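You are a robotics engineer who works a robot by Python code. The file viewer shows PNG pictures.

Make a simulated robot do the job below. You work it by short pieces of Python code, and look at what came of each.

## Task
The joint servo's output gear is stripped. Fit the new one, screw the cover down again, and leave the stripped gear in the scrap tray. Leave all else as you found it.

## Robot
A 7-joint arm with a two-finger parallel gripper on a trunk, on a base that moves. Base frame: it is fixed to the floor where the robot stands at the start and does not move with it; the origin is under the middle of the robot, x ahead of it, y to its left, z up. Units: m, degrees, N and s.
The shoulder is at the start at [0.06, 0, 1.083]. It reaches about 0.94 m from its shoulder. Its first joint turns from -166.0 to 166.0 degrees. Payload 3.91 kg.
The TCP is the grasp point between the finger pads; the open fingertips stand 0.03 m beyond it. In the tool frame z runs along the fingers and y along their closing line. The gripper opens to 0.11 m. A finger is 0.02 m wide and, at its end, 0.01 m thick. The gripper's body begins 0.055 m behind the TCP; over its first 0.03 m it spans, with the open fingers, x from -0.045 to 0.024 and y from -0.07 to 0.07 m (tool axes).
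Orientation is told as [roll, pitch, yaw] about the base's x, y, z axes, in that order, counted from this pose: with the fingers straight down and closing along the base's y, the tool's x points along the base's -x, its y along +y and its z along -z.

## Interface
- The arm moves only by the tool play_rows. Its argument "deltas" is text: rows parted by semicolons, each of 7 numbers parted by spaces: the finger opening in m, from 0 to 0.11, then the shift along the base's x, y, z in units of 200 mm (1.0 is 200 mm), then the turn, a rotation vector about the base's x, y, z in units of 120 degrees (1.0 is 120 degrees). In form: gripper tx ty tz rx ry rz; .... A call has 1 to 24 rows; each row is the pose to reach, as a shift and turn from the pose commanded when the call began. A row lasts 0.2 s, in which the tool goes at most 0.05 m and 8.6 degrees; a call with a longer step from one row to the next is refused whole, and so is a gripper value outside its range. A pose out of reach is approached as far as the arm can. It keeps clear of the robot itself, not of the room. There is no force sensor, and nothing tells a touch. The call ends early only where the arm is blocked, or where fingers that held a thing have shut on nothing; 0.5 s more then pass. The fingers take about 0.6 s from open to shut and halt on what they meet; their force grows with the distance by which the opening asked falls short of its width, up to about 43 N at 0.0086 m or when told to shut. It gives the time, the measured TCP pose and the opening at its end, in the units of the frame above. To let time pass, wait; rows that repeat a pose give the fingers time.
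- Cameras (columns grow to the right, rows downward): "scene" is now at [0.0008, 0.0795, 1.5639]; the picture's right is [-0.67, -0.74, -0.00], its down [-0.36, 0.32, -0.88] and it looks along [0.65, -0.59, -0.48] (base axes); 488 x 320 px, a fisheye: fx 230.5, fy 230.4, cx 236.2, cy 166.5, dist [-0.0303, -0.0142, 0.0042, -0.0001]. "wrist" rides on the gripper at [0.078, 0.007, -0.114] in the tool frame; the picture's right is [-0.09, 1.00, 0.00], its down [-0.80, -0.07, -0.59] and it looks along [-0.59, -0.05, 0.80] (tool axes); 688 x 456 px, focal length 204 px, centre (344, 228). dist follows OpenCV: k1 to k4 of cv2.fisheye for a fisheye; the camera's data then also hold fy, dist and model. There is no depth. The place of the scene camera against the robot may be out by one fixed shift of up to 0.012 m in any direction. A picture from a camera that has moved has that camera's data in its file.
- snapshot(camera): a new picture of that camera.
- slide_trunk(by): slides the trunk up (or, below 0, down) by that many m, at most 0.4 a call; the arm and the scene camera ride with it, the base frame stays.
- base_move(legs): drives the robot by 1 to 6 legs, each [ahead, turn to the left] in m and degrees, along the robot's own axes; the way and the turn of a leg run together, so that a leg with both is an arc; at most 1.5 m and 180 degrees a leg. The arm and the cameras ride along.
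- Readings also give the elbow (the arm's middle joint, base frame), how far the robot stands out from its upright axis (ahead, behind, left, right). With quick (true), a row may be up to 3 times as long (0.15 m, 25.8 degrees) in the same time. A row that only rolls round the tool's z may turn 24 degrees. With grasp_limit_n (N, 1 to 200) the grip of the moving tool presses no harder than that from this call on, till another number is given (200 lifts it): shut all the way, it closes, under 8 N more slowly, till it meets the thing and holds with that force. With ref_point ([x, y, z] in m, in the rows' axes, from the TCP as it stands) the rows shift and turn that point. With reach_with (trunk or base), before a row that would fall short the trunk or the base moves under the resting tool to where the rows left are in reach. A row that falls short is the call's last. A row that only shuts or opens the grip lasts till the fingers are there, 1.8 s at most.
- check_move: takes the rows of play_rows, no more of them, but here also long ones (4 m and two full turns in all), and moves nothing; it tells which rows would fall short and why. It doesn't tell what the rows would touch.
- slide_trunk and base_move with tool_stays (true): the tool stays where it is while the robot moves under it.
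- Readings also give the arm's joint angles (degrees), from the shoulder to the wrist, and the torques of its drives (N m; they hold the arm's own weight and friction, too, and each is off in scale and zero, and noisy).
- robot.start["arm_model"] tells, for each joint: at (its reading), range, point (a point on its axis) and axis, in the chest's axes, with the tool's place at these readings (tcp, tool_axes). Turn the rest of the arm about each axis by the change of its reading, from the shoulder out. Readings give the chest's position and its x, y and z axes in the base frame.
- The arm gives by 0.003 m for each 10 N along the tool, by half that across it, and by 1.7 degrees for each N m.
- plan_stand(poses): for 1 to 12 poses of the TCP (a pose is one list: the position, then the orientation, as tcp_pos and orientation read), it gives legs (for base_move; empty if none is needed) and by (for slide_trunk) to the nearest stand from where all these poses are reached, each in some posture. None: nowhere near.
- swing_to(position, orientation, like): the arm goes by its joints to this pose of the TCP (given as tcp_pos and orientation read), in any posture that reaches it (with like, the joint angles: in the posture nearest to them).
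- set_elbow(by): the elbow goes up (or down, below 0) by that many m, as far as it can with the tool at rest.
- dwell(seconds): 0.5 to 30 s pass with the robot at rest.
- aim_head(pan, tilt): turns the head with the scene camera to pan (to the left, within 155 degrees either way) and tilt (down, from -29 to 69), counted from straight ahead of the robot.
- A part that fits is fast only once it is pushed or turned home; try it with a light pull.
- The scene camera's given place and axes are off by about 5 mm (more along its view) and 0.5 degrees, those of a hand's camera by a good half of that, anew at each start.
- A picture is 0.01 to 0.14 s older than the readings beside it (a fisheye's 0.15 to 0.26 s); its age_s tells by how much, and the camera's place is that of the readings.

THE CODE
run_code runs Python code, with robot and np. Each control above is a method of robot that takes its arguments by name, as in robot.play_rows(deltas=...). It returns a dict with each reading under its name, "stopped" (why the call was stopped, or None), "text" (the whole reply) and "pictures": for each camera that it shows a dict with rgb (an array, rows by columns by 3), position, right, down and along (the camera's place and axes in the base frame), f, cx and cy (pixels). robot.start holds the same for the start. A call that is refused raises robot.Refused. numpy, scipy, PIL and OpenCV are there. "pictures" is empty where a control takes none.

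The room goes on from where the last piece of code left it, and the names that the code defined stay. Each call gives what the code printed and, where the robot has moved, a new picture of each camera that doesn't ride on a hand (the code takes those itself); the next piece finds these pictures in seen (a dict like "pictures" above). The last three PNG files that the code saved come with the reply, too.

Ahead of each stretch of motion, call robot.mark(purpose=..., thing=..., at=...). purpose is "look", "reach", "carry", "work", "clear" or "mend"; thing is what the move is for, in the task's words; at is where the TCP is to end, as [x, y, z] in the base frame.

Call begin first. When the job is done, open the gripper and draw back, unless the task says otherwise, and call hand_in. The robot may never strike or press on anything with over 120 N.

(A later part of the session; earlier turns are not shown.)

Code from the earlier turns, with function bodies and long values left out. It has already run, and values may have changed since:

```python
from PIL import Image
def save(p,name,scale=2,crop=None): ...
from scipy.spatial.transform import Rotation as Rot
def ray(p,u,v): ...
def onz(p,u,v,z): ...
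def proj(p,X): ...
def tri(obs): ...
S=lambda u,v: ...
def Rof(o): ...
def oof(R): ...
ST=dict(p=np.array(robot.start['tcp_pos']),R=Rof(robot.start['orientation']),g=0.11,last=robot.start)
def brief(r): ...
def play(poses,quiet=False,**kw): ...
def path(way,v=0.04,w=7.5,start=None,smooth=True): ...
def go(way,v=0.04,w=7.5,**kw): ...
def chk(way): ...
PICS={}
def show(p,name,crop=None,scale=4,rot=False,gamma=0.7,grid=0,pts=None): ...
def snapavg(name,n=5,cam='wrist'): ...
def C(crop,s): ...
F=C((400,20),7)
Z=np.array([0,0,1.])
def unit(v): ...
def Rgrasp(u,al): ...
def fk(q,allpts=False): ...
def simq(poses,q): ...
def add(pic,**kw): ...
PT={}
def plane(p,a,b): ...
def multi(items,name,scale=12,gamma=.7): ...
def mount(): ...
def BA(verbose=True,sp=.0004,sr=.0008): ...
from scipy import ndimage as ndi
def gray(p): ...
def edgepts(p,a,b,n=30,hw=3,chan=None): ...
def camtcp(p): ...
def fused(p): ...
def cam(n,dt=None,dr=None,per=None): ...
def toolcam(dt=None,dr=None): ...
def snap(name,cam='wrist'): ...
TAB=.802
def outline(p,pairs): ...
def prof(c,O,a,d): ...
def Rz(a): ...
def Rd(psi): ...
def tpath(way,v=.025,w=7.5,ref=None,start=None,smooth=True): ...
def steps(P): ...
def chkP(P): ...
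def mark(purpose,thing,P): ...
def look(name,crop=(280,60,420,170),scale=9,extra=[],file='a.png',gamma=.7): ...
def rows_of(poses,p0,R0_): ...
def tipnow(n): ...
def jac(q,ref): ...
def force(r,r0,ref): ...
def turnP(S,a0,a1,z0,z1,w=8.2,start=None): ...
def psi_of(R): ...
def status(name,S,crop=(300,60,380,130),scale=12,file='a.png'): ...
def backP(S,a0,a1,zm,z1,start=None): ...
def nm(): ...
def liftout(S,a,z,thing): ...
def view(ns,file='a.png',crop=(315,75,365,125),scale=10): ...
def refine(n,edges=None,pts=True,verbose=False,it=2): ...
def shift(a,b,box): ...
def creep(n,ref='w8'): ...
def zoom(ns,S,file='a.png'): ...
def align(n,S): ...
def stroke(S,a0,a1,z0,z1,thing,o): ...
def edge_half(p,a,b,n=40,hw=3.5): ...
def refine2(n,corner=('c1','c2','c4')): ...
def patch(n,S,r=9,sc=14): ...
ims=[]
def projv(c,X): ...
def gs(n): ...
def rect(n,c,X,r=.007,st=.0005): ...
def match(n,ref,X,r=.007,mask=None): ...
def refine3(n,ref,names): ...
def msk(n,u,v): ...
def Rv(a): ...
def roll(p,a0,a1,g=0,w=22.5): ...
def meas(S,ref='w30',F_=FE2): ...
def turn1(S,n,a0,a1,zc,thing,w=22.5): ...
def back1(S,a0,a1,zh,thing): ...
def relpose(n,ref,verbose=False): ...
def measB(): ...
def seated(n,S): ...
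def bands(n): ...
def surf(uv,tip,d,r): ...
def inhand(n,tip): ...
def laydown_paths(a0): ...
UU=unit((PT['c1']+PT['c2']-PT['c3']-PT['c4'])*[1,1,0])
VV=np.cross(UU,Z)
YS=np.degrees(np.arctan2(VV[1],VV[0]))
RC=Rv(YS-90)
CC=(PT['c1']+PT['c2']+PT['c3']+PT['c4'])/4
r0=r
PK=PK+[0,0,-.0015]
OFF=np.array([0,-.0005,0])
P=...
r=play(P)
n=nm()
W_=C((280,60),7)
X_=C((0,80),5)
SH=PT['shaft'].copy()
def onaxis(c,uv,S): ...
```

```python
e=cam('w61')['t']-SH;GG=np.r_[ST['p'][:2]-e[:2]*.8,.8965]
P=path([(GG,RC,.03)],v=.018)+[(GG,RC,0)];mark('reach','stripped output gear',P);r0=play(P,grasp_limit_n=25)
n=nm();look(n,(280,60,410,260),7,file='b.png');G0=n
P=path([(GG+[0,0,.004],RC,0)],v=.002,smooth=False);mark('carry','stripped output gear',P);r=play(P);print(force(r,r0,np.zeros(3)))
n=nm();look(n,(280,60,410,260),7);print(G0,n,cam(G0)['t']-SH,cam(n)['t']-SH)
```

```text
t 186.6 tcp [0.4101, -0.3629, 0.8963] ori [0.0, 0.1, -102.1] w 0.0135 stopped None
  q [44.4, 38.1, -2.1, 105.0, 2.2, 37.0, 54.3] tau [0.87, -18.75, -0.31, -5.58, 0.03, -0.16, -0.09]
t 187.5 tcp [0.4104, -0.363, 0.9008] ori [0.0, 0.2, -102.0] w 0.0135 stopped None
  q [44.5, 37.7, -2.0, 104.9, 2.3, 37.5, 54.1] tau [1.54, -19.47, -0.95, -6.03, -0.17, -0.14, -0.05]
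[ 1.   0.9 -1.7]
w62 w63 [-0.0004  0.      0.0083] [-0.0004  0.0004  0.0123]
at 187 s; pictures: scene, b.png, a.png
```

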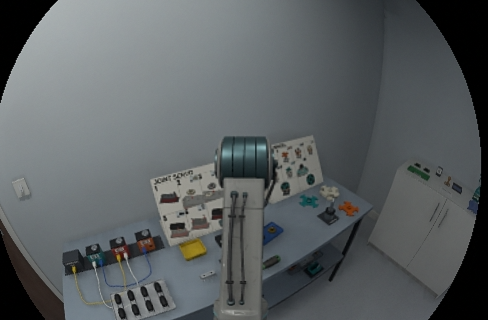

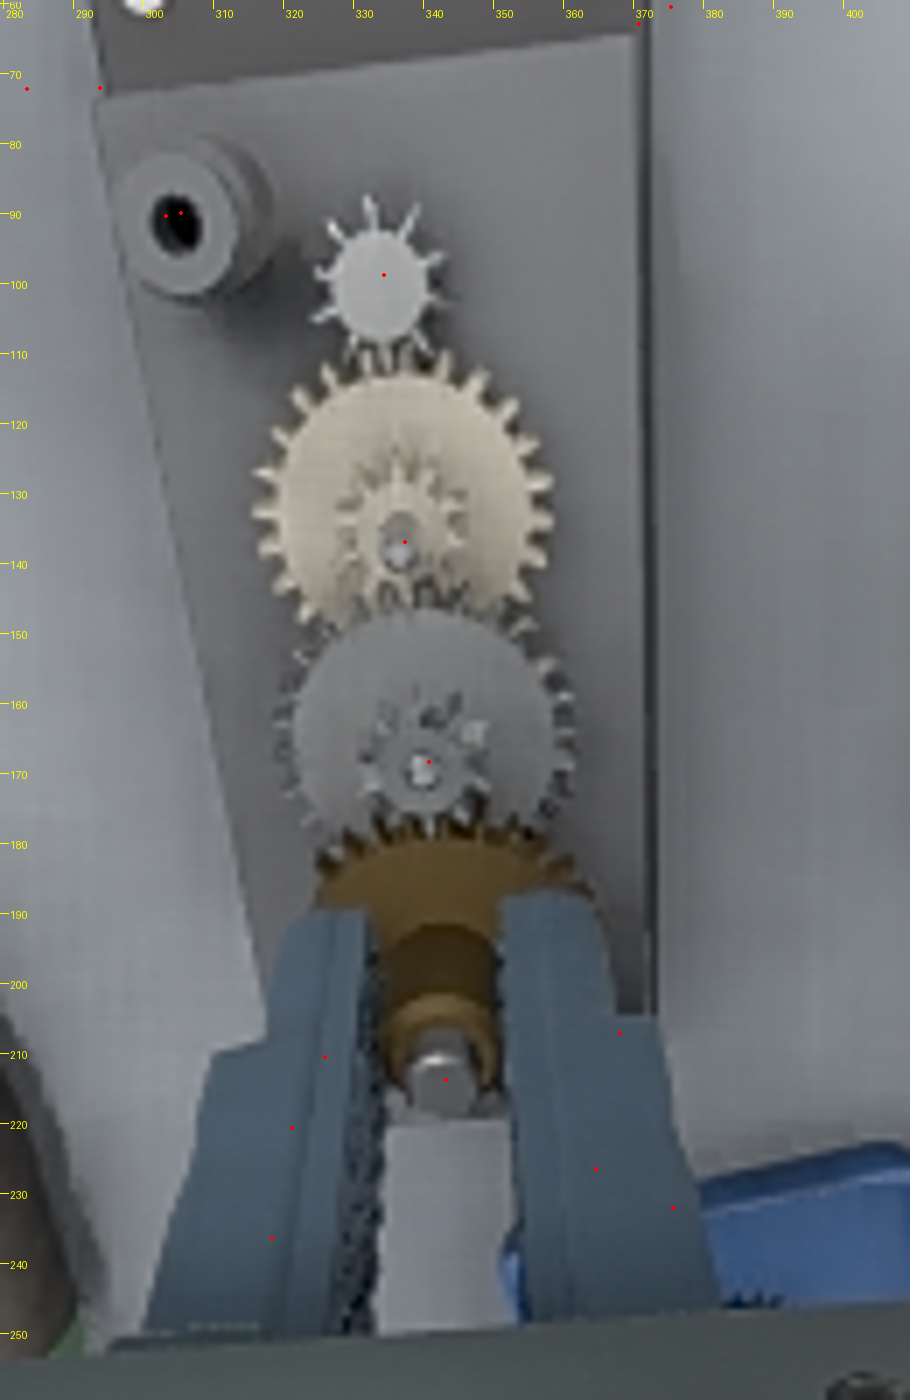

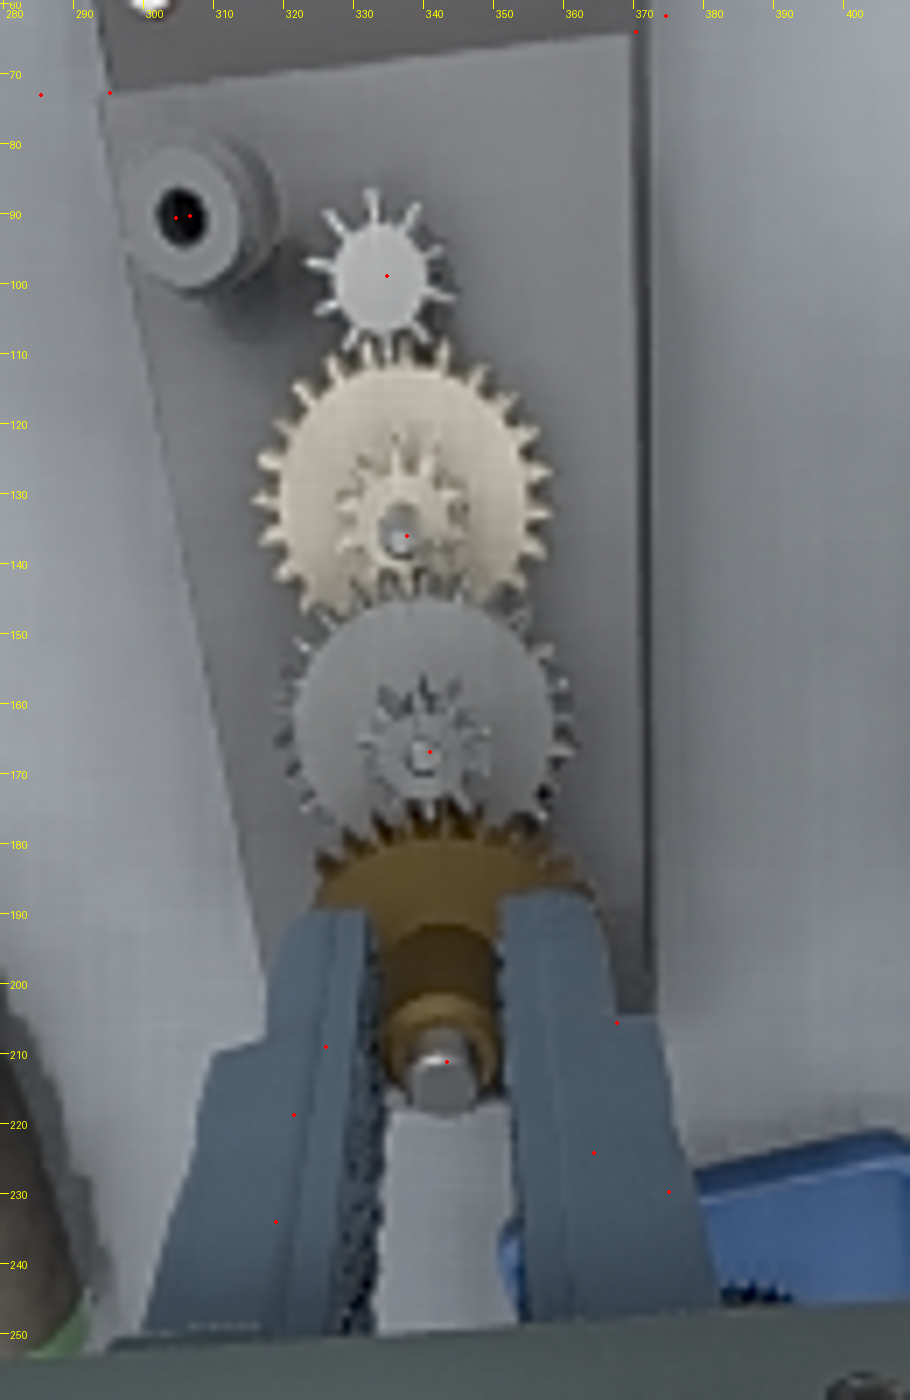

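```python
cs=[]
for a_,b_ in((F(160,905),(461,105.5)),(F(592,872),(446,73)),(F(465,1172),(497.5,68))):
    X,e=tri([(cam('w1'),*a_),(cam('w4'),*b_)]);cs.append(X);print(X,e)
YT=(cs[0]+cs[2])/2;print(YT,np.linalg.norm(cs[0]-cs[1]),np.linalg.norm(cs[1]-cs[2]))
# sheet's foot and slope
c=cam('w58');f1=onz(c,1037/2.2,0,TAB);f2=onz(c,932/2.2,538/2.2,TAB);print((f1-CC)@VV,(f2-CC)@VV,(YT-CC)@VV,(YT-CC)@UU)
print(tri([(cam('w58'),1339/2.2,217/2.2),(cam('w4'),1258/2,178/2)]),PT['ng'])
```

```text
[ 0.5174 -0.2553  0.8256] [0.0005, 0.0005]
[ 0.54   -0.1654  0.8237] [0.0002, 0.0002]
[ 0.6248 -0.1775  0.82  ] [0.0003, 0.0003]
[ 0.5711 -0.2164  0.8228] 0.0927147466448204 0.0857436265364049
0.1911241141234352 0.18939616782707785 0.1260764371247313 0.15159910230235007
(array([ 0.6424, -0.3432,  0.8641]), [0.0001, 0.0001]) [ 0.4302 -0.556   0.8317]
at 187 s; pictures: none, as the robot has not moved
```

```python
SP=CC+.113*VV+.150*UU;SP[2]=.8425
P=path([(GG+[0,0,.022],RC,0)],v=.006,smooth=False)
P+=path([(GG+[0,0,.04],RC,0),(np.r_[SP[:2]*.9+GG[:2]*.1,.91],RC,0),(SP+[0,0,.04],RC,0),(SP+[0,0,.004],RC,0)],v=.035,start=P[-1])+[(SP,RC,0)]
print(steps(P));mark('carry','stripped gear to the scrap tray',P);r=play(P)
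n=nm();look(n,(200,60,500,280),5);print(n,cam(n)['t']-SP)
```

```text
(15, np.float64(0.03157180740931236), 0.0)
t 190.7 tcp [0.5591, -0.2144, 0.8422] ori [0.0, 0.1, -102.1] w 0.0135 stopped None
  q [21.9, 48.0, -2.0, 96.3, 2.6, 35.7, 76.8] tau [0.42, -20.18, -0.55, -4.97, 0.03, 0.03, -0.04]
w64 [ 0.0007  0.0011 -0.0001]
at 191 s; pictures: scene, a.png
```

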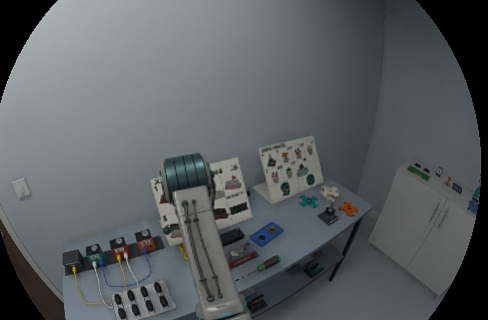

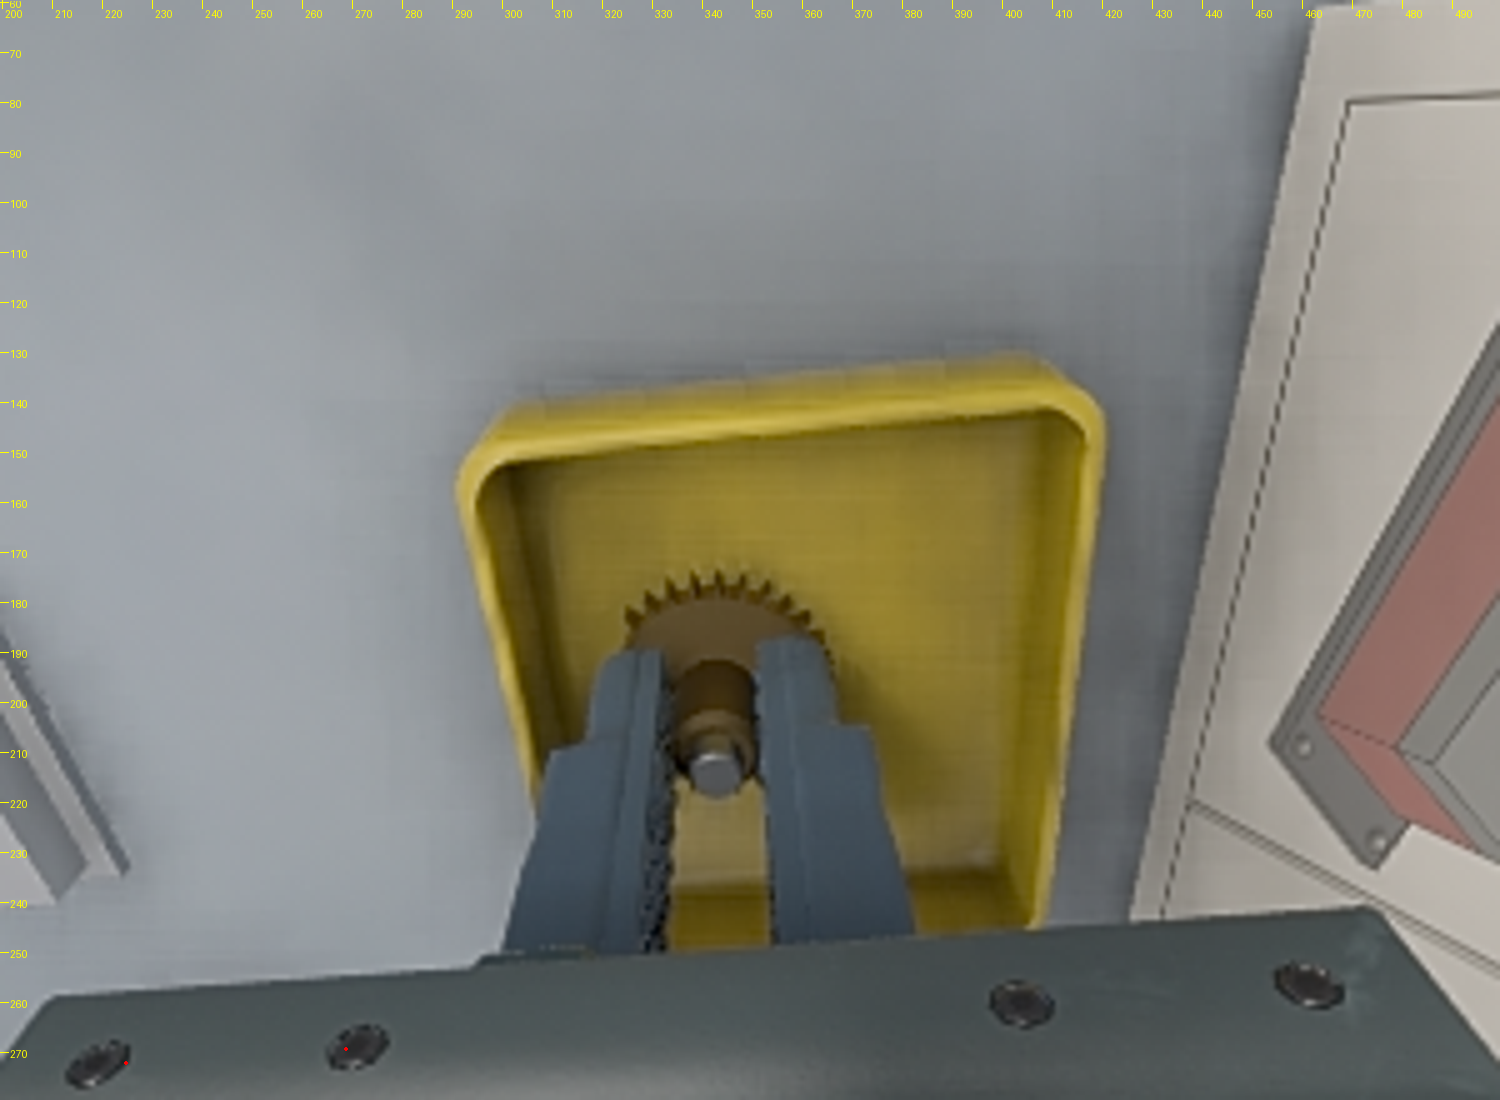

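```python
OLDG=n;NG=PT['ng'].copy()
P=[(SP,RC,.026)]+path([(SP+[0,0,.03],RC,.03)],v=.03,smooth=False)
P2=path([(SP+[-.01,-.03,.075],RC,.03),(np.r_[NG[:2]+[.015,.04],.915],RC,.03),(np.r_[NG[:2],.872]+OFF,RC,.03)],v=.042,start=P[-1])
mark('clear','stripped gear',P);r=play(P);n=nm();look(n,(250,100,450,260),4,file='b.png')
mark('reach','new output gear',P2);r=play(P2)
n=nm();look(n,(270,60,420,260),7);print(n,cam(n)['t']-NG)
```

```text
t 192.0 tcp [0.5588, -0.2157, 0.8723] ori [0.0, 0.1, -102.1] w 0.0302 stopped None
  q [21.7, 44.7, -2.3, 96.6, 2.7, 38.8, 76.6] tau [1.02, -19.91, -0.3, -5.65, 0.01, -0.06, -0.11]
t 194.7 tcp [0.4315, -0.5541, 0.8723] ori [0.0, 0.1, -102.1] w 0.0302 stopped None
  q [55.7, 61.2, -1.2, 61.3, 1.3, 57.7, 45.1] tau [0.57, -24.85, -0.55, -6.59, -0.02, -0.21, -0.01]
w66 [0.0002 0.0015 0.0405]
at 195 s; pictures: scene, b.png, a.png
```

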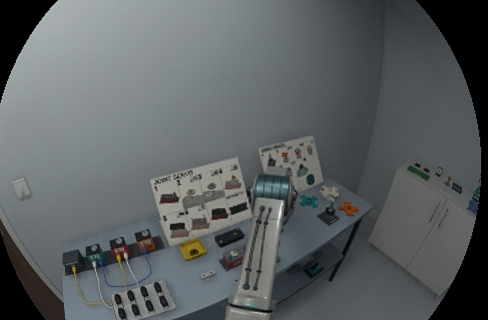

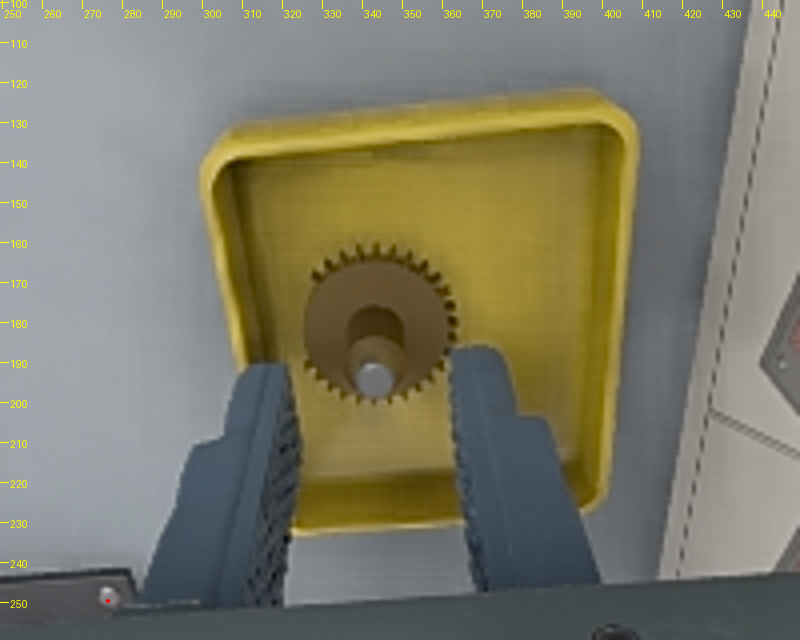

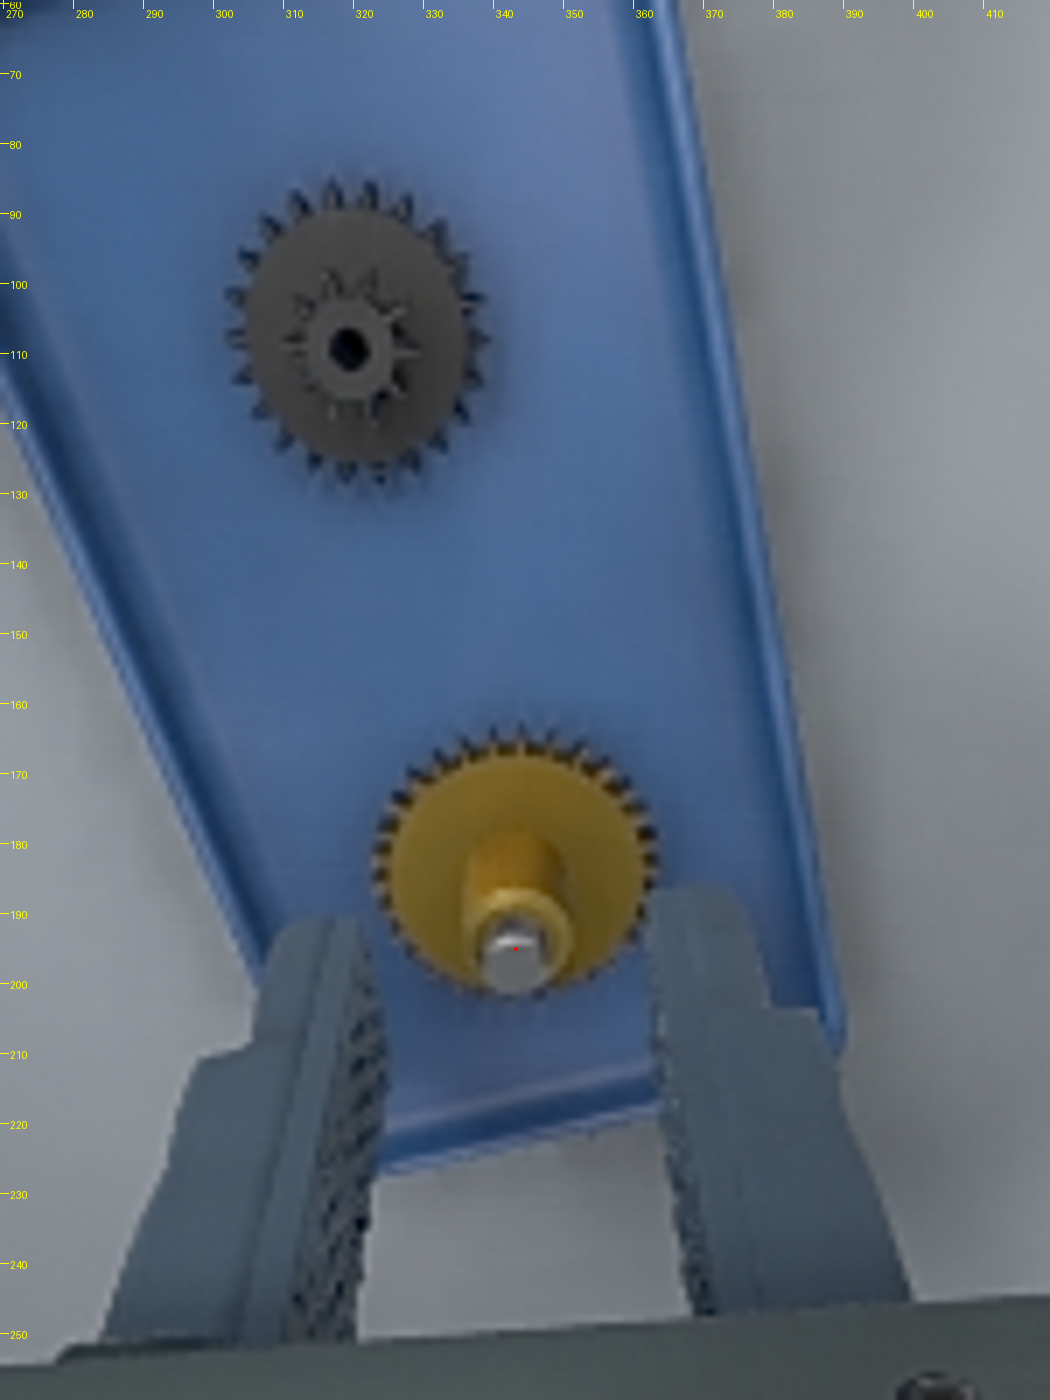

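```python
Y_=C((270,60),7);add('w66',ng=Y_(514,963));BA(['ng'],sp=.0005,sr=.001);NG=PT['ng'].copy()
def phase(n,top,a0=-60,a1=60,N=None,rr=(.0172,.0195),dz=-.0265):
    c=cam(n);img=np.asarray(PICS[n]['rgb'],float);a=np.radians(np.arange(a0,a1,.5));out=0
    ex=unit(c['R'][:,0]*[1,1,0]);ey=np.cross(Z,ex)
    prof_=0
    for r_ in np.linspace(*rr,6):
        P=top+[0,0,dz]+r_*(np.cos(a)[:,None]*ex+np.sin(a)[:,None]*ey);u_,v_=projv(c,P);prof_=prof_+ndi.map_coordinates(img.mean(2),[v_,u_],order=3)
    prof_=-(prof_-ndi.gaussian_filter1d(prof_,16))*np.hanning(len(a))
    F_={k:np.sum(prof_*np.exp(1j*k*a)) for k in range(24,40)};k=max(F_,key=lambda k:abs(F_[k]));N=N or k
    return k,round(np.degrees(np.angle(F_[N]))/N,2),round(np.degrees(np.arctan2(ex[1],ex[0])),2)
def topin(n,uv,zt): c=cam(n);o,d=ray(toolcam(),*uv);return c['t']+c['R']@(o+d*(zt-o[2])/d[2])
print('old seated',phase('w61',SH,-55,55,30),phase('w61',SH,-150,50,30))
print('old in hand',phase(OLDG,topin(OLDG,(342.9,214.0),.0085),-55,55,30))
print('new',phase('w66',NG,-55,55,30),phase('w66',NG,-110,110,30))
print(cam('w66')['t']-NG)
for k,S_ in(('w61',SH),('w66',NG)):
    s=np.arange(-.025,.025,.0001);xx,yy=np.meshgrid(s,s);Pp=S_+[0,0,-.025]+xx.ravel()[:,None]*VV-yy.ravel()[:,None]*UU;u_,v_=projv(cam(k),Pp)
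    a=np.stack([ndi.map_coordinates(np.asarray(PICS[k]['rgb'],float)[...,j],[v_,u_],order=3).reshape(xx.shape) for j in range(3)],2);a=(255*(a.clip(0,255)/255)**.7).astype(np.uint8);a[250,::4]=a[::4,250]=[255,0,0]
    ims=[a] if k=='w61' else ims+[a]
Image.fromarray(np.hstack(ims)).resize((1500,750)).save('a.png')
```

```text
dt [ 0.0005  0.001  -0.0029] [0.0002 0.0002 0.0004] dr deg [ 0.1927 -0.1722  0.3165] [0.0494 0.0448 0.0642] rms 0.18273273731867254 [(('w3', 'ng'), array([-0.8,  0.6])), (('w6', 'c2'), array([-1. ,  0.2]))]
ng [ 0.4299 -0.5563  0.8321] [0.0004 0.0005 0.0007]
old seated (30, np.float64(4.66), np.float64(77.92)) (31, np.float64(5.53), np.float64(77.92))
old in hand (31, np.float64(5.59), np.float64(77.93))
new (32, np.float64(2.15), np.float64(77.91)) (31, np.float64(3.31), np.float64(77.91))
[0.0007 0.0026 0.0397]
at 195 s; pictures: a.png
```

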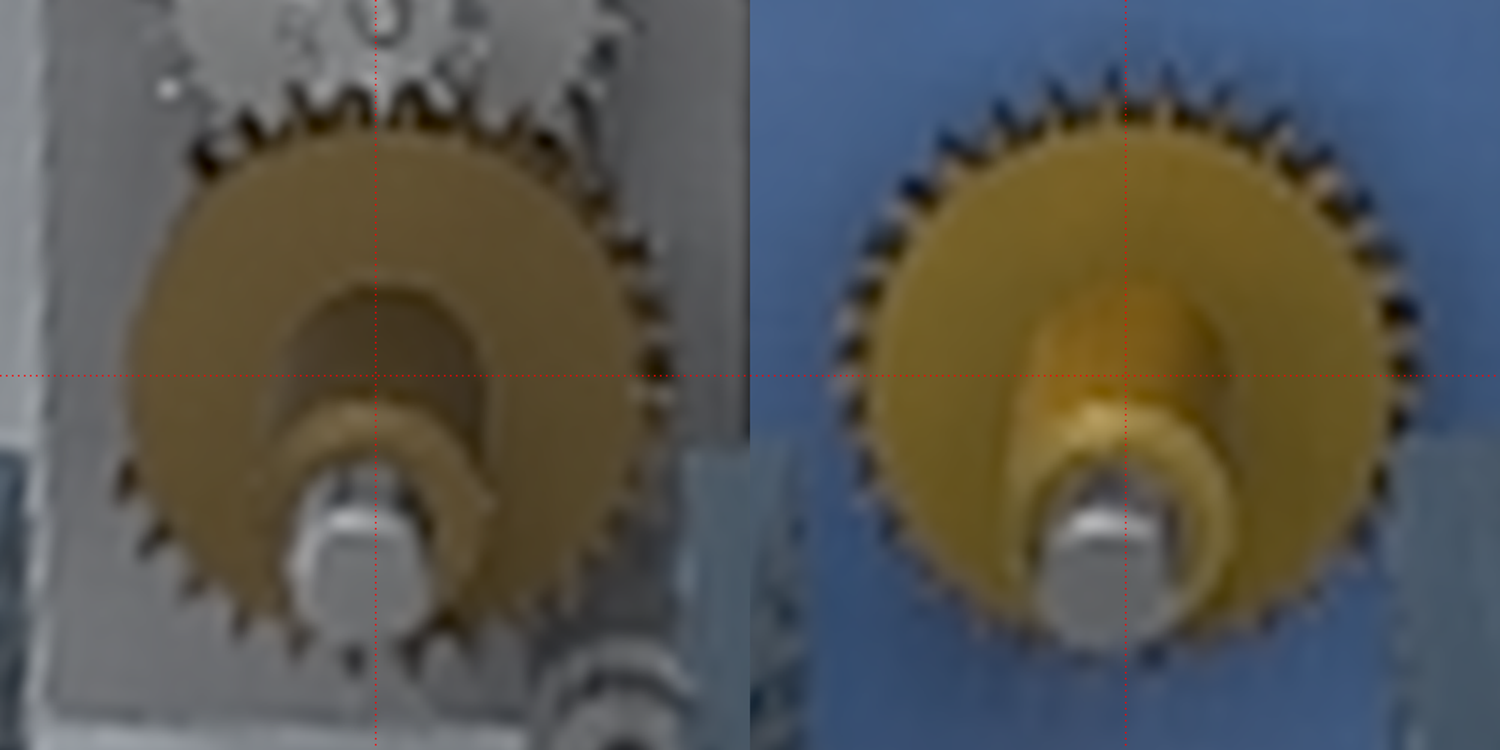

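```python
e=cam('w66')['t']-NG;NGG=np.r_[ST['p'][:2]-e[:2]*.9,NG[2]+.0085];RN=Rv(YS-90-2.7)
P=path([(NGG,RN,.028)],v=.018)+[(NGG,RN,0)];mark('reach','new output gear',P);r0=play(P,grasp_limit_n=25)
n=nm();snapavg(n);N0=n;print(cam(n)['t']-NG)
multi([(PICS[k],(315,165,370,225)) for k in(OLDG,n)],'a.png',13)
```

```text
t 196.6 tcp [0.43, -0.5574, 0.8409] ori [-0.1, 0.2, -104.7] w 0.0132 stopped None
  q [55.6, 64.6, -1.8, 59.8, 2.1, 55.8, 47.1] tau [0.73, -24.26, -0.44, -6.85, 0.0, -0.15, -0.06]
[-0.0004 -0.0012  0.0087]
at 197 s; pictures: scene, a.png
```

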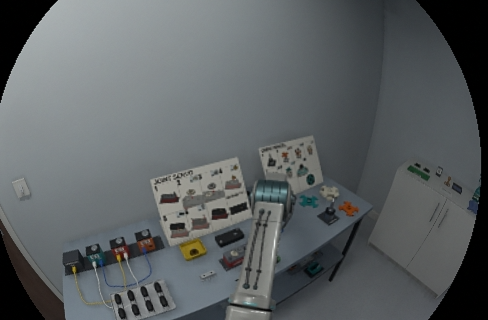

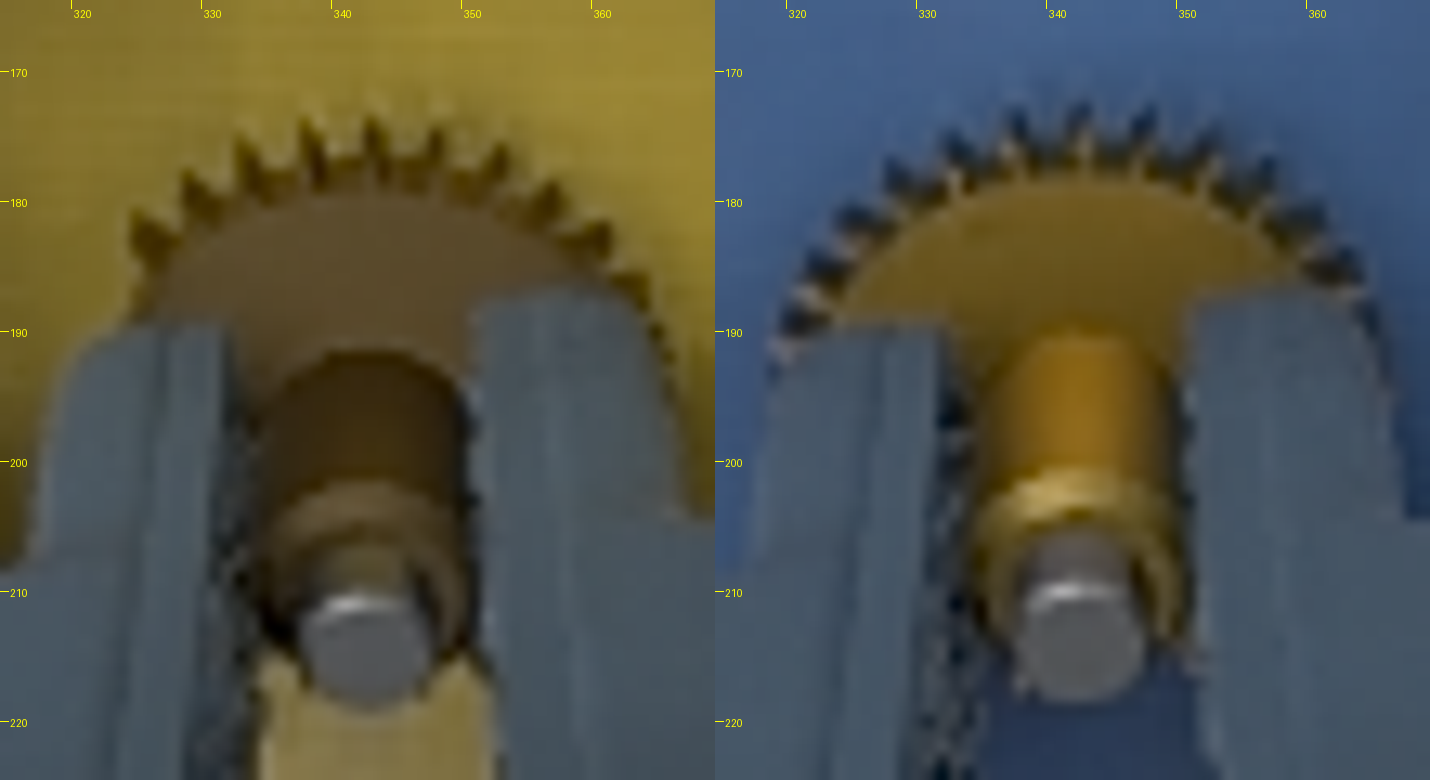

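```python
FD=['kA','m','p1','d1','d2','bL','bG']
print(refine3(G0,'w61',FD),refine3('w63','w61',FD),cam(G0)['t']-SH,cam('w63')['t']-SH)
bO=cam(G0)['R'].T@(SH-[0,0,.03]-cam(G0)['t']);bN=bO+[.00085,0,0];print(bO,bN)
RI=Rv(YS-90-1.0);GI=GG-.00085*UU
P=path([(NGG+[0,0,.03],RN,0),(np.r_[NGG[:2]*.6+GI[:2]*.4,.925],RI,0),(GI+[0,-.015,.034],RI,0),(GI+[0,0,.02],RI,0)],v=.035)
mark('carry','new output gear to its pin',P);r0=play(P)
def gearerr():
    n=nm();snapavg(n);q=refine3(n,'w61',FD);c=cam(n);e=c['t']+c['R']@bN-(SH-[0,0,.03]);print(n,q,'bore - seat mm',(1e3*e).round(2),'rot',Rot.from_matrix(c['R']@cam(G0)['R'].T).as_rotvec(degrees=True).round(2));return n,e
n,e=gearerr();multi([(PICS[k],(300,120,385,230)) for k in(G0,n)],'a.png',9)
```

```text
(7, np.float64(0.31)) (6, np.float64(0.27)) [0.0005 0.0005 0.0093] [0.0005 0.0002 0.0127]
[-0.0006 -0.0004  0.0393] [ 0.0002 -0.0004  0.0393]
t 199.1 tcp [0.4091, -0.363, 0.9164] ori [0.0, 0.0, -103.0] w 0.0132 stopped None
  q [44.9, 35.8, -1.5, 105.1, 1.5, 39.1, 55.6] tau [1.18, -18.8, -0.17, -5.54, -0.05, -0.03, -0.09]
w68 (6, np.float64(0.05)) bore - seat mm [-1.29  1.2  19.1 ] rot [-0.11 -0.04 -0.85]
at 199 s; pictures: scene, a.png
```

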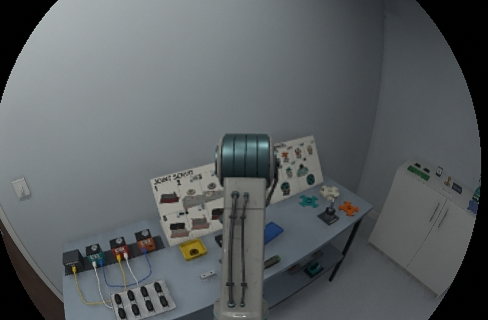

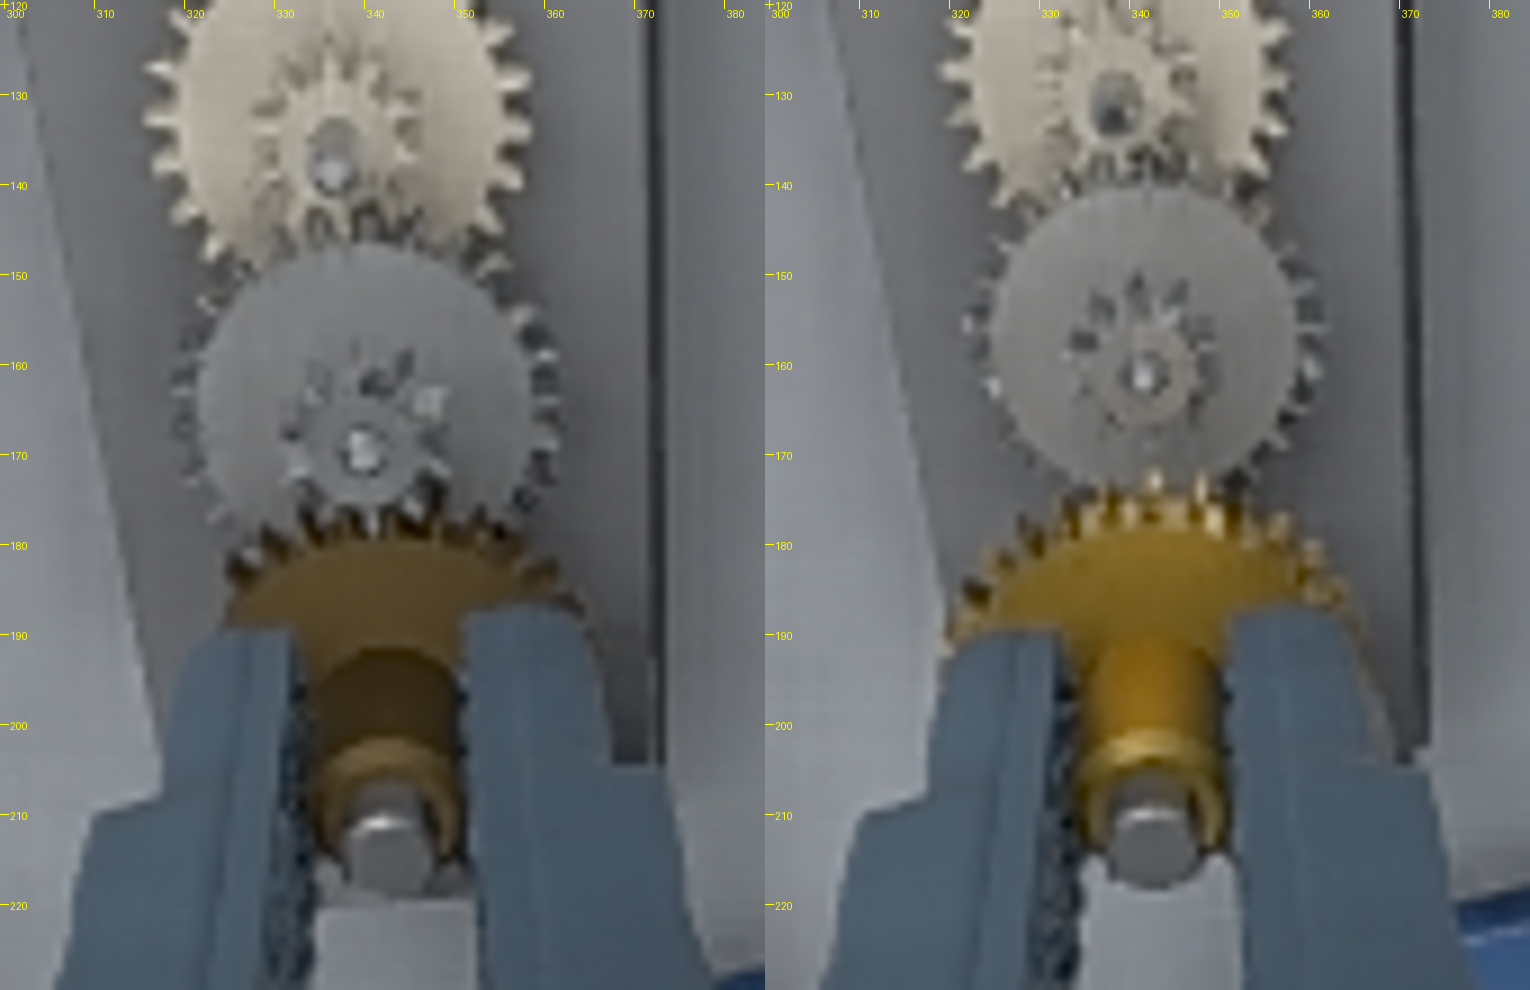

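```python
print(onz(cam(G0),339.7,170.05,.8648)-onz(cam(n),341.5,161.4,.8648),onz(cam(G0),336.3,138.4,.8656)-onz(cam(n),338.2,132.5,.8656))
p=ST['p']-np.r_[e[:2]*.85,.005];P=[(p+[0,0,.003],RI,0),(p,RI,0)];mark('carry','new output gear onto its pin',P);r=play(P);print(force(r,r0,bN))
n,e=gearerr()
```

```text
[-0.0001 -0.0001  0.    ] [-0.0001  0.0002  0.    ]
t 199.9 tcp [0.4101, -0.3655, 0.9114] ori [0.0, 0.0, -103.0] w 0.0132 stopped None
  q [45.0, 36.6, -1.5, 104.5, 1.5, 38.8, 55.5] tau [0.63, -18.62, -0.34, -5.49, 0.01, -0.22, -0.01]
[-0.7  0.2  1.1]
w69 (6, np.float64(0.3)) bore - seat mm [ 0.19 -1.42 14.38] rot [-0.08 -0.02 -0.82]
at 200 s; pictures: scene
```

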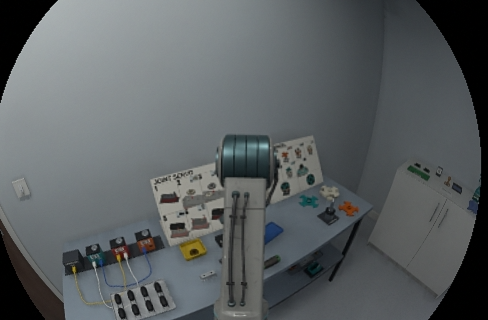

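```python
p=ST['p']-np.r_[e[:2]*.85,.002];P=[(p,RI,0)];mark('carry','new output gear onto its pin',P);r=play(P);print(force(r,r0,bN))
n,e=gearerr();multi([(PICS[k],(300,120,385,230)) for k in('w69',n)],'a.png',9)
```

```text
t 200.5 tcp [0.4107, -0.3633, 0.9094] ori [0.0, 0.0, -102.8] w 0.0132 stopped None
  q [45.0, 36.7, -1.5, 104.7, 1.5, 38.5, 55.5] tau [0.76, -18.38, -0.29, -5.78, 0.04, -0.21, -0.1]
[-0.8  0.3  0.9]
w70 (6, np.float64(0.24)) bore - seat mm [-0.16 -0.49 12.61] rot [-0.11 -0.03 -0.71]
at 200 s; pictures: scene, a.png
```

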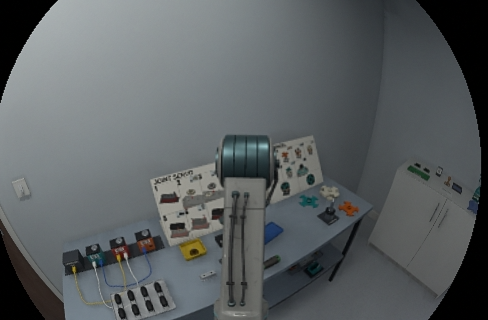

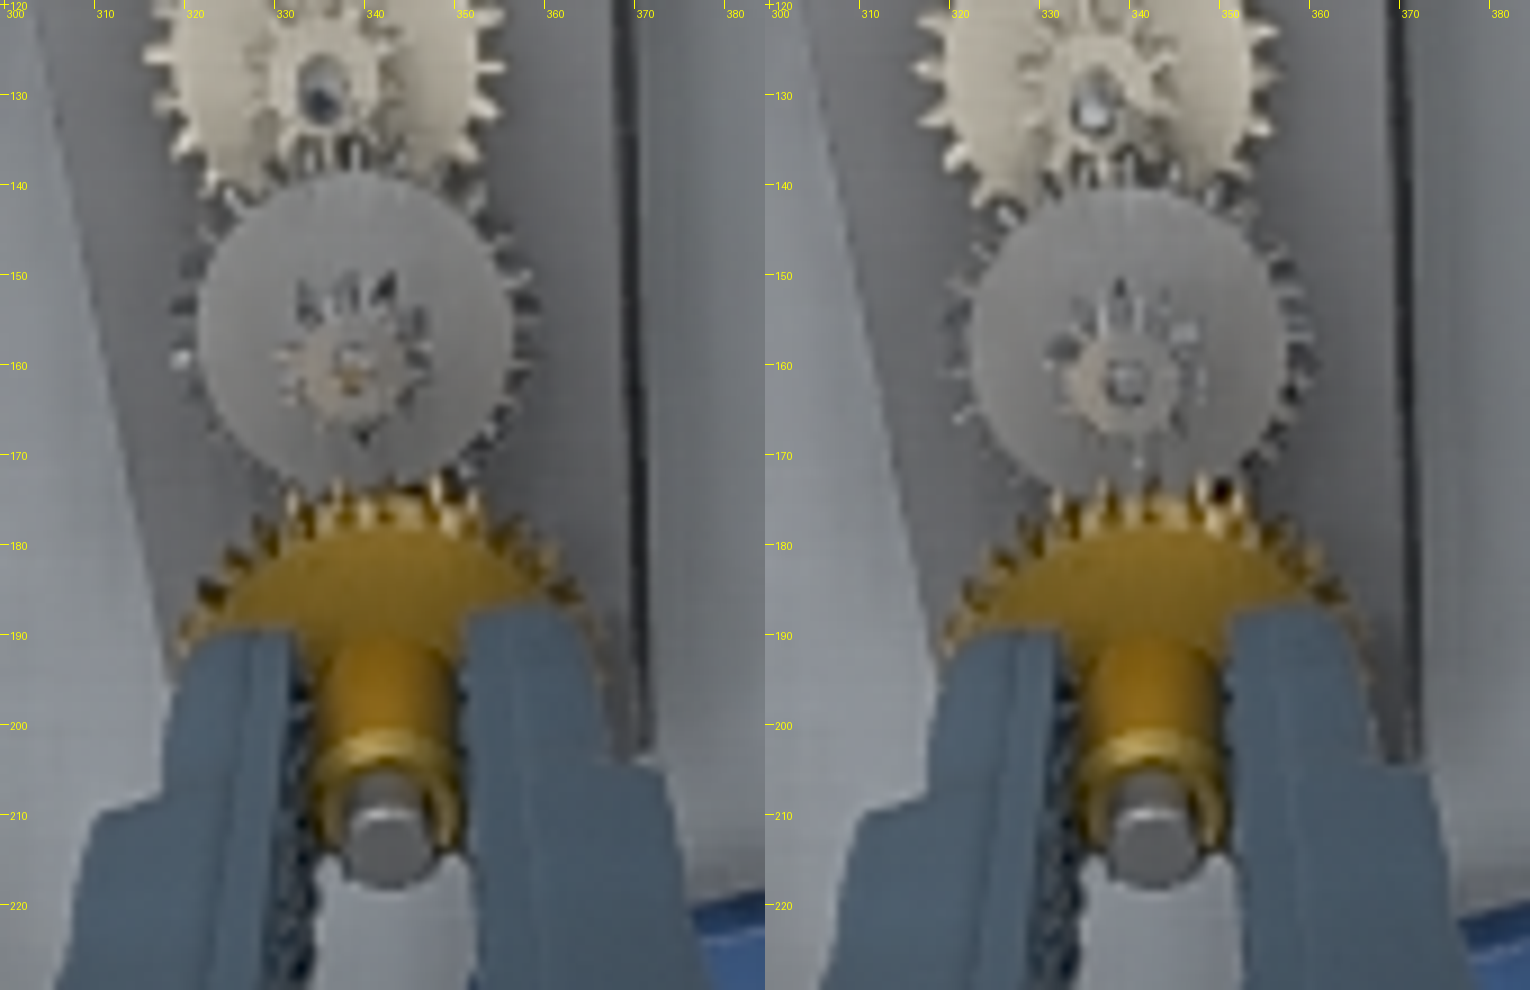

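```python
r0=r
for k in range(3):
    p=ST['p']-np.r_[e[:2]*(.8 if k==0 else .3),.004];P=path([(p,RI,0)],v=.002,smooth=False);mark('carry','new output gear onto its pin',P);r=play(P);F_=force(r,r0,bN);print(F_)
    n,e=gearerr()
    if F_[2]>3.5: break
multi([(PICS[k],(300,120,385,230)) for k in(G0,n)],'a.png',9)
```

```text
t 201.5 tcp [0.4106, -0.3629, 0.9053] ori [0.1, 0.0, -102.9] w 0.0132 stopped None
  q [44.8, 37.0, -1.5, 104.9, 1.5, 37.9, 55.6] tau [0.45, -17.94, -0.23, -5.73, 0.11, -0.03, -0.09]
[ 0.1 -0.7 -0.1]
w71 (6, np.float64(0.27)) bore - seat mm [0.04 0.22 8.76] rot [-0.13 -0.13 -0.75]
t 202.4 tcp [0.4109, -0.3639, 0.9014] ori [0.0, 0.0, -102.9] w 0.0132 stopped None
  q [44.9, 37.6, -1.5, 104.8, 1.6, 37.6, 55.4] tau [1.14, -18.57, 0.16, -5.83, 0.15, -0.08, -0.14]
[ 0.1 -0.5 -0.8]
w72 (6, np.float64(0.39)) bore - seat mm [ 0.05 -0.7   4.65] rot [-0.08 -0.04 -0.77]
t 203.1 tcp [0.4116, -0.364, 0.8978] ori [0.0, 0.0, -102.9] w 0.0132 stopped None
  q [44.9, 38.1, -1.5, 104.7, 1.6, 37.2, 55.4] tau [0.76, -18.98, -0.26, -5.74, 0.03, -0.14, -0.07]
[ 0.3 -0.3 -1. ]
w73 (6, np.float64(0.47)) bore - seat mm [ 0.16 -0.9   0.46] rot [-0.08 -0.09 -0.74]
at 203 s; pictures: scene, a.png
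```

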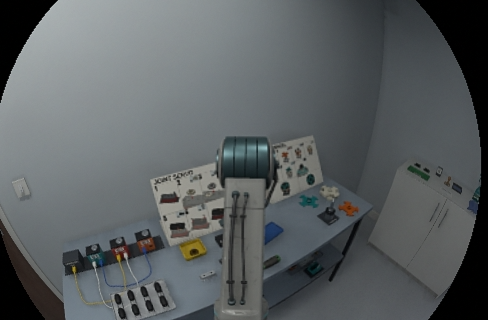

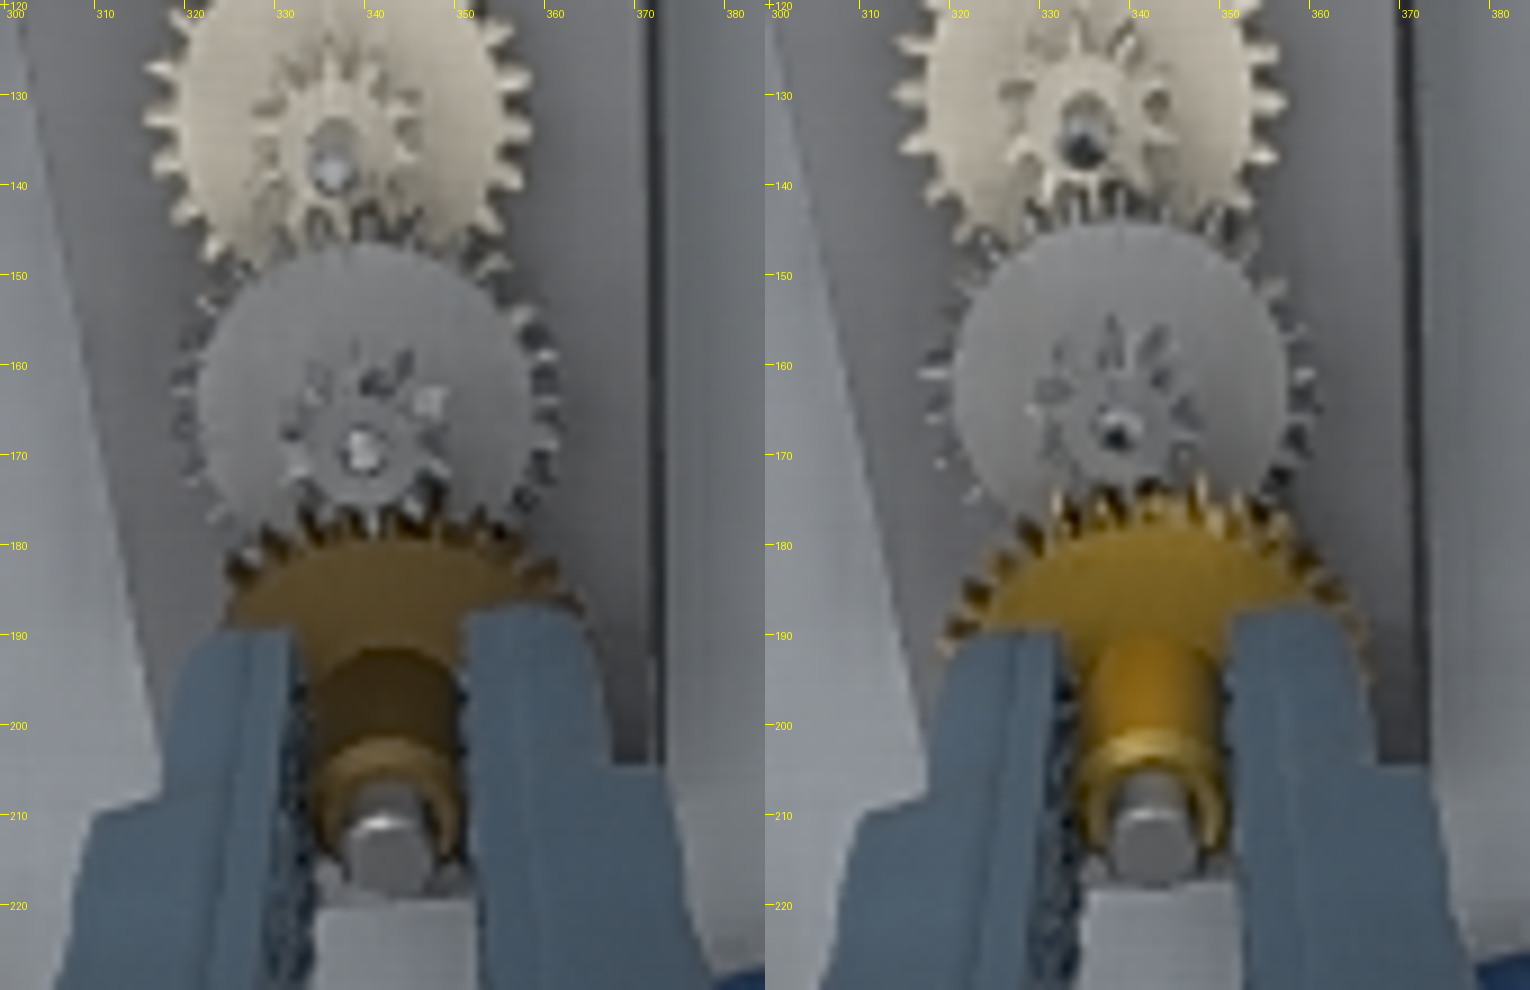

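```python
r0=r;p=ST['p']-np.r_[e[:2]*.7,.004];P=path([(p,RI,0)],v=.002,smooth=False);mark('work','new output gear (press home)',P);r=play(P);print(force(r,r0,bN))
n,e=gearerr();print(cam(n)['t']-SH,ST['p']-SH)
multi([(PICS[k],(300,120,385,230)) for k in(G0,n)],'a.png',9)
```

```text
t 203.9 tcp [0.4101, -0.3646, 0.8935] ori [0.1, -0.2, -102.9] w 0.0132 stopped None
  q [44.8, 38.3, -1.7, 105.0, 1.6, 36.5, 55.5] tau [-0.37, -17.54, 0.47, -4.08, 0.27, 0.18, -0.01]
[-0.2 -2.3  3. ]
w74 (6, np.float64(0.46)) bore - seat mm [-0.04 -0.66 -1.88] rot [-0.28 -0.09 -0.76]
[ 0.0002 -0.0008  0.0074] [ 0.0002 -0.0007  0.0055]
at 204 s; pictures: scene, a.png
```

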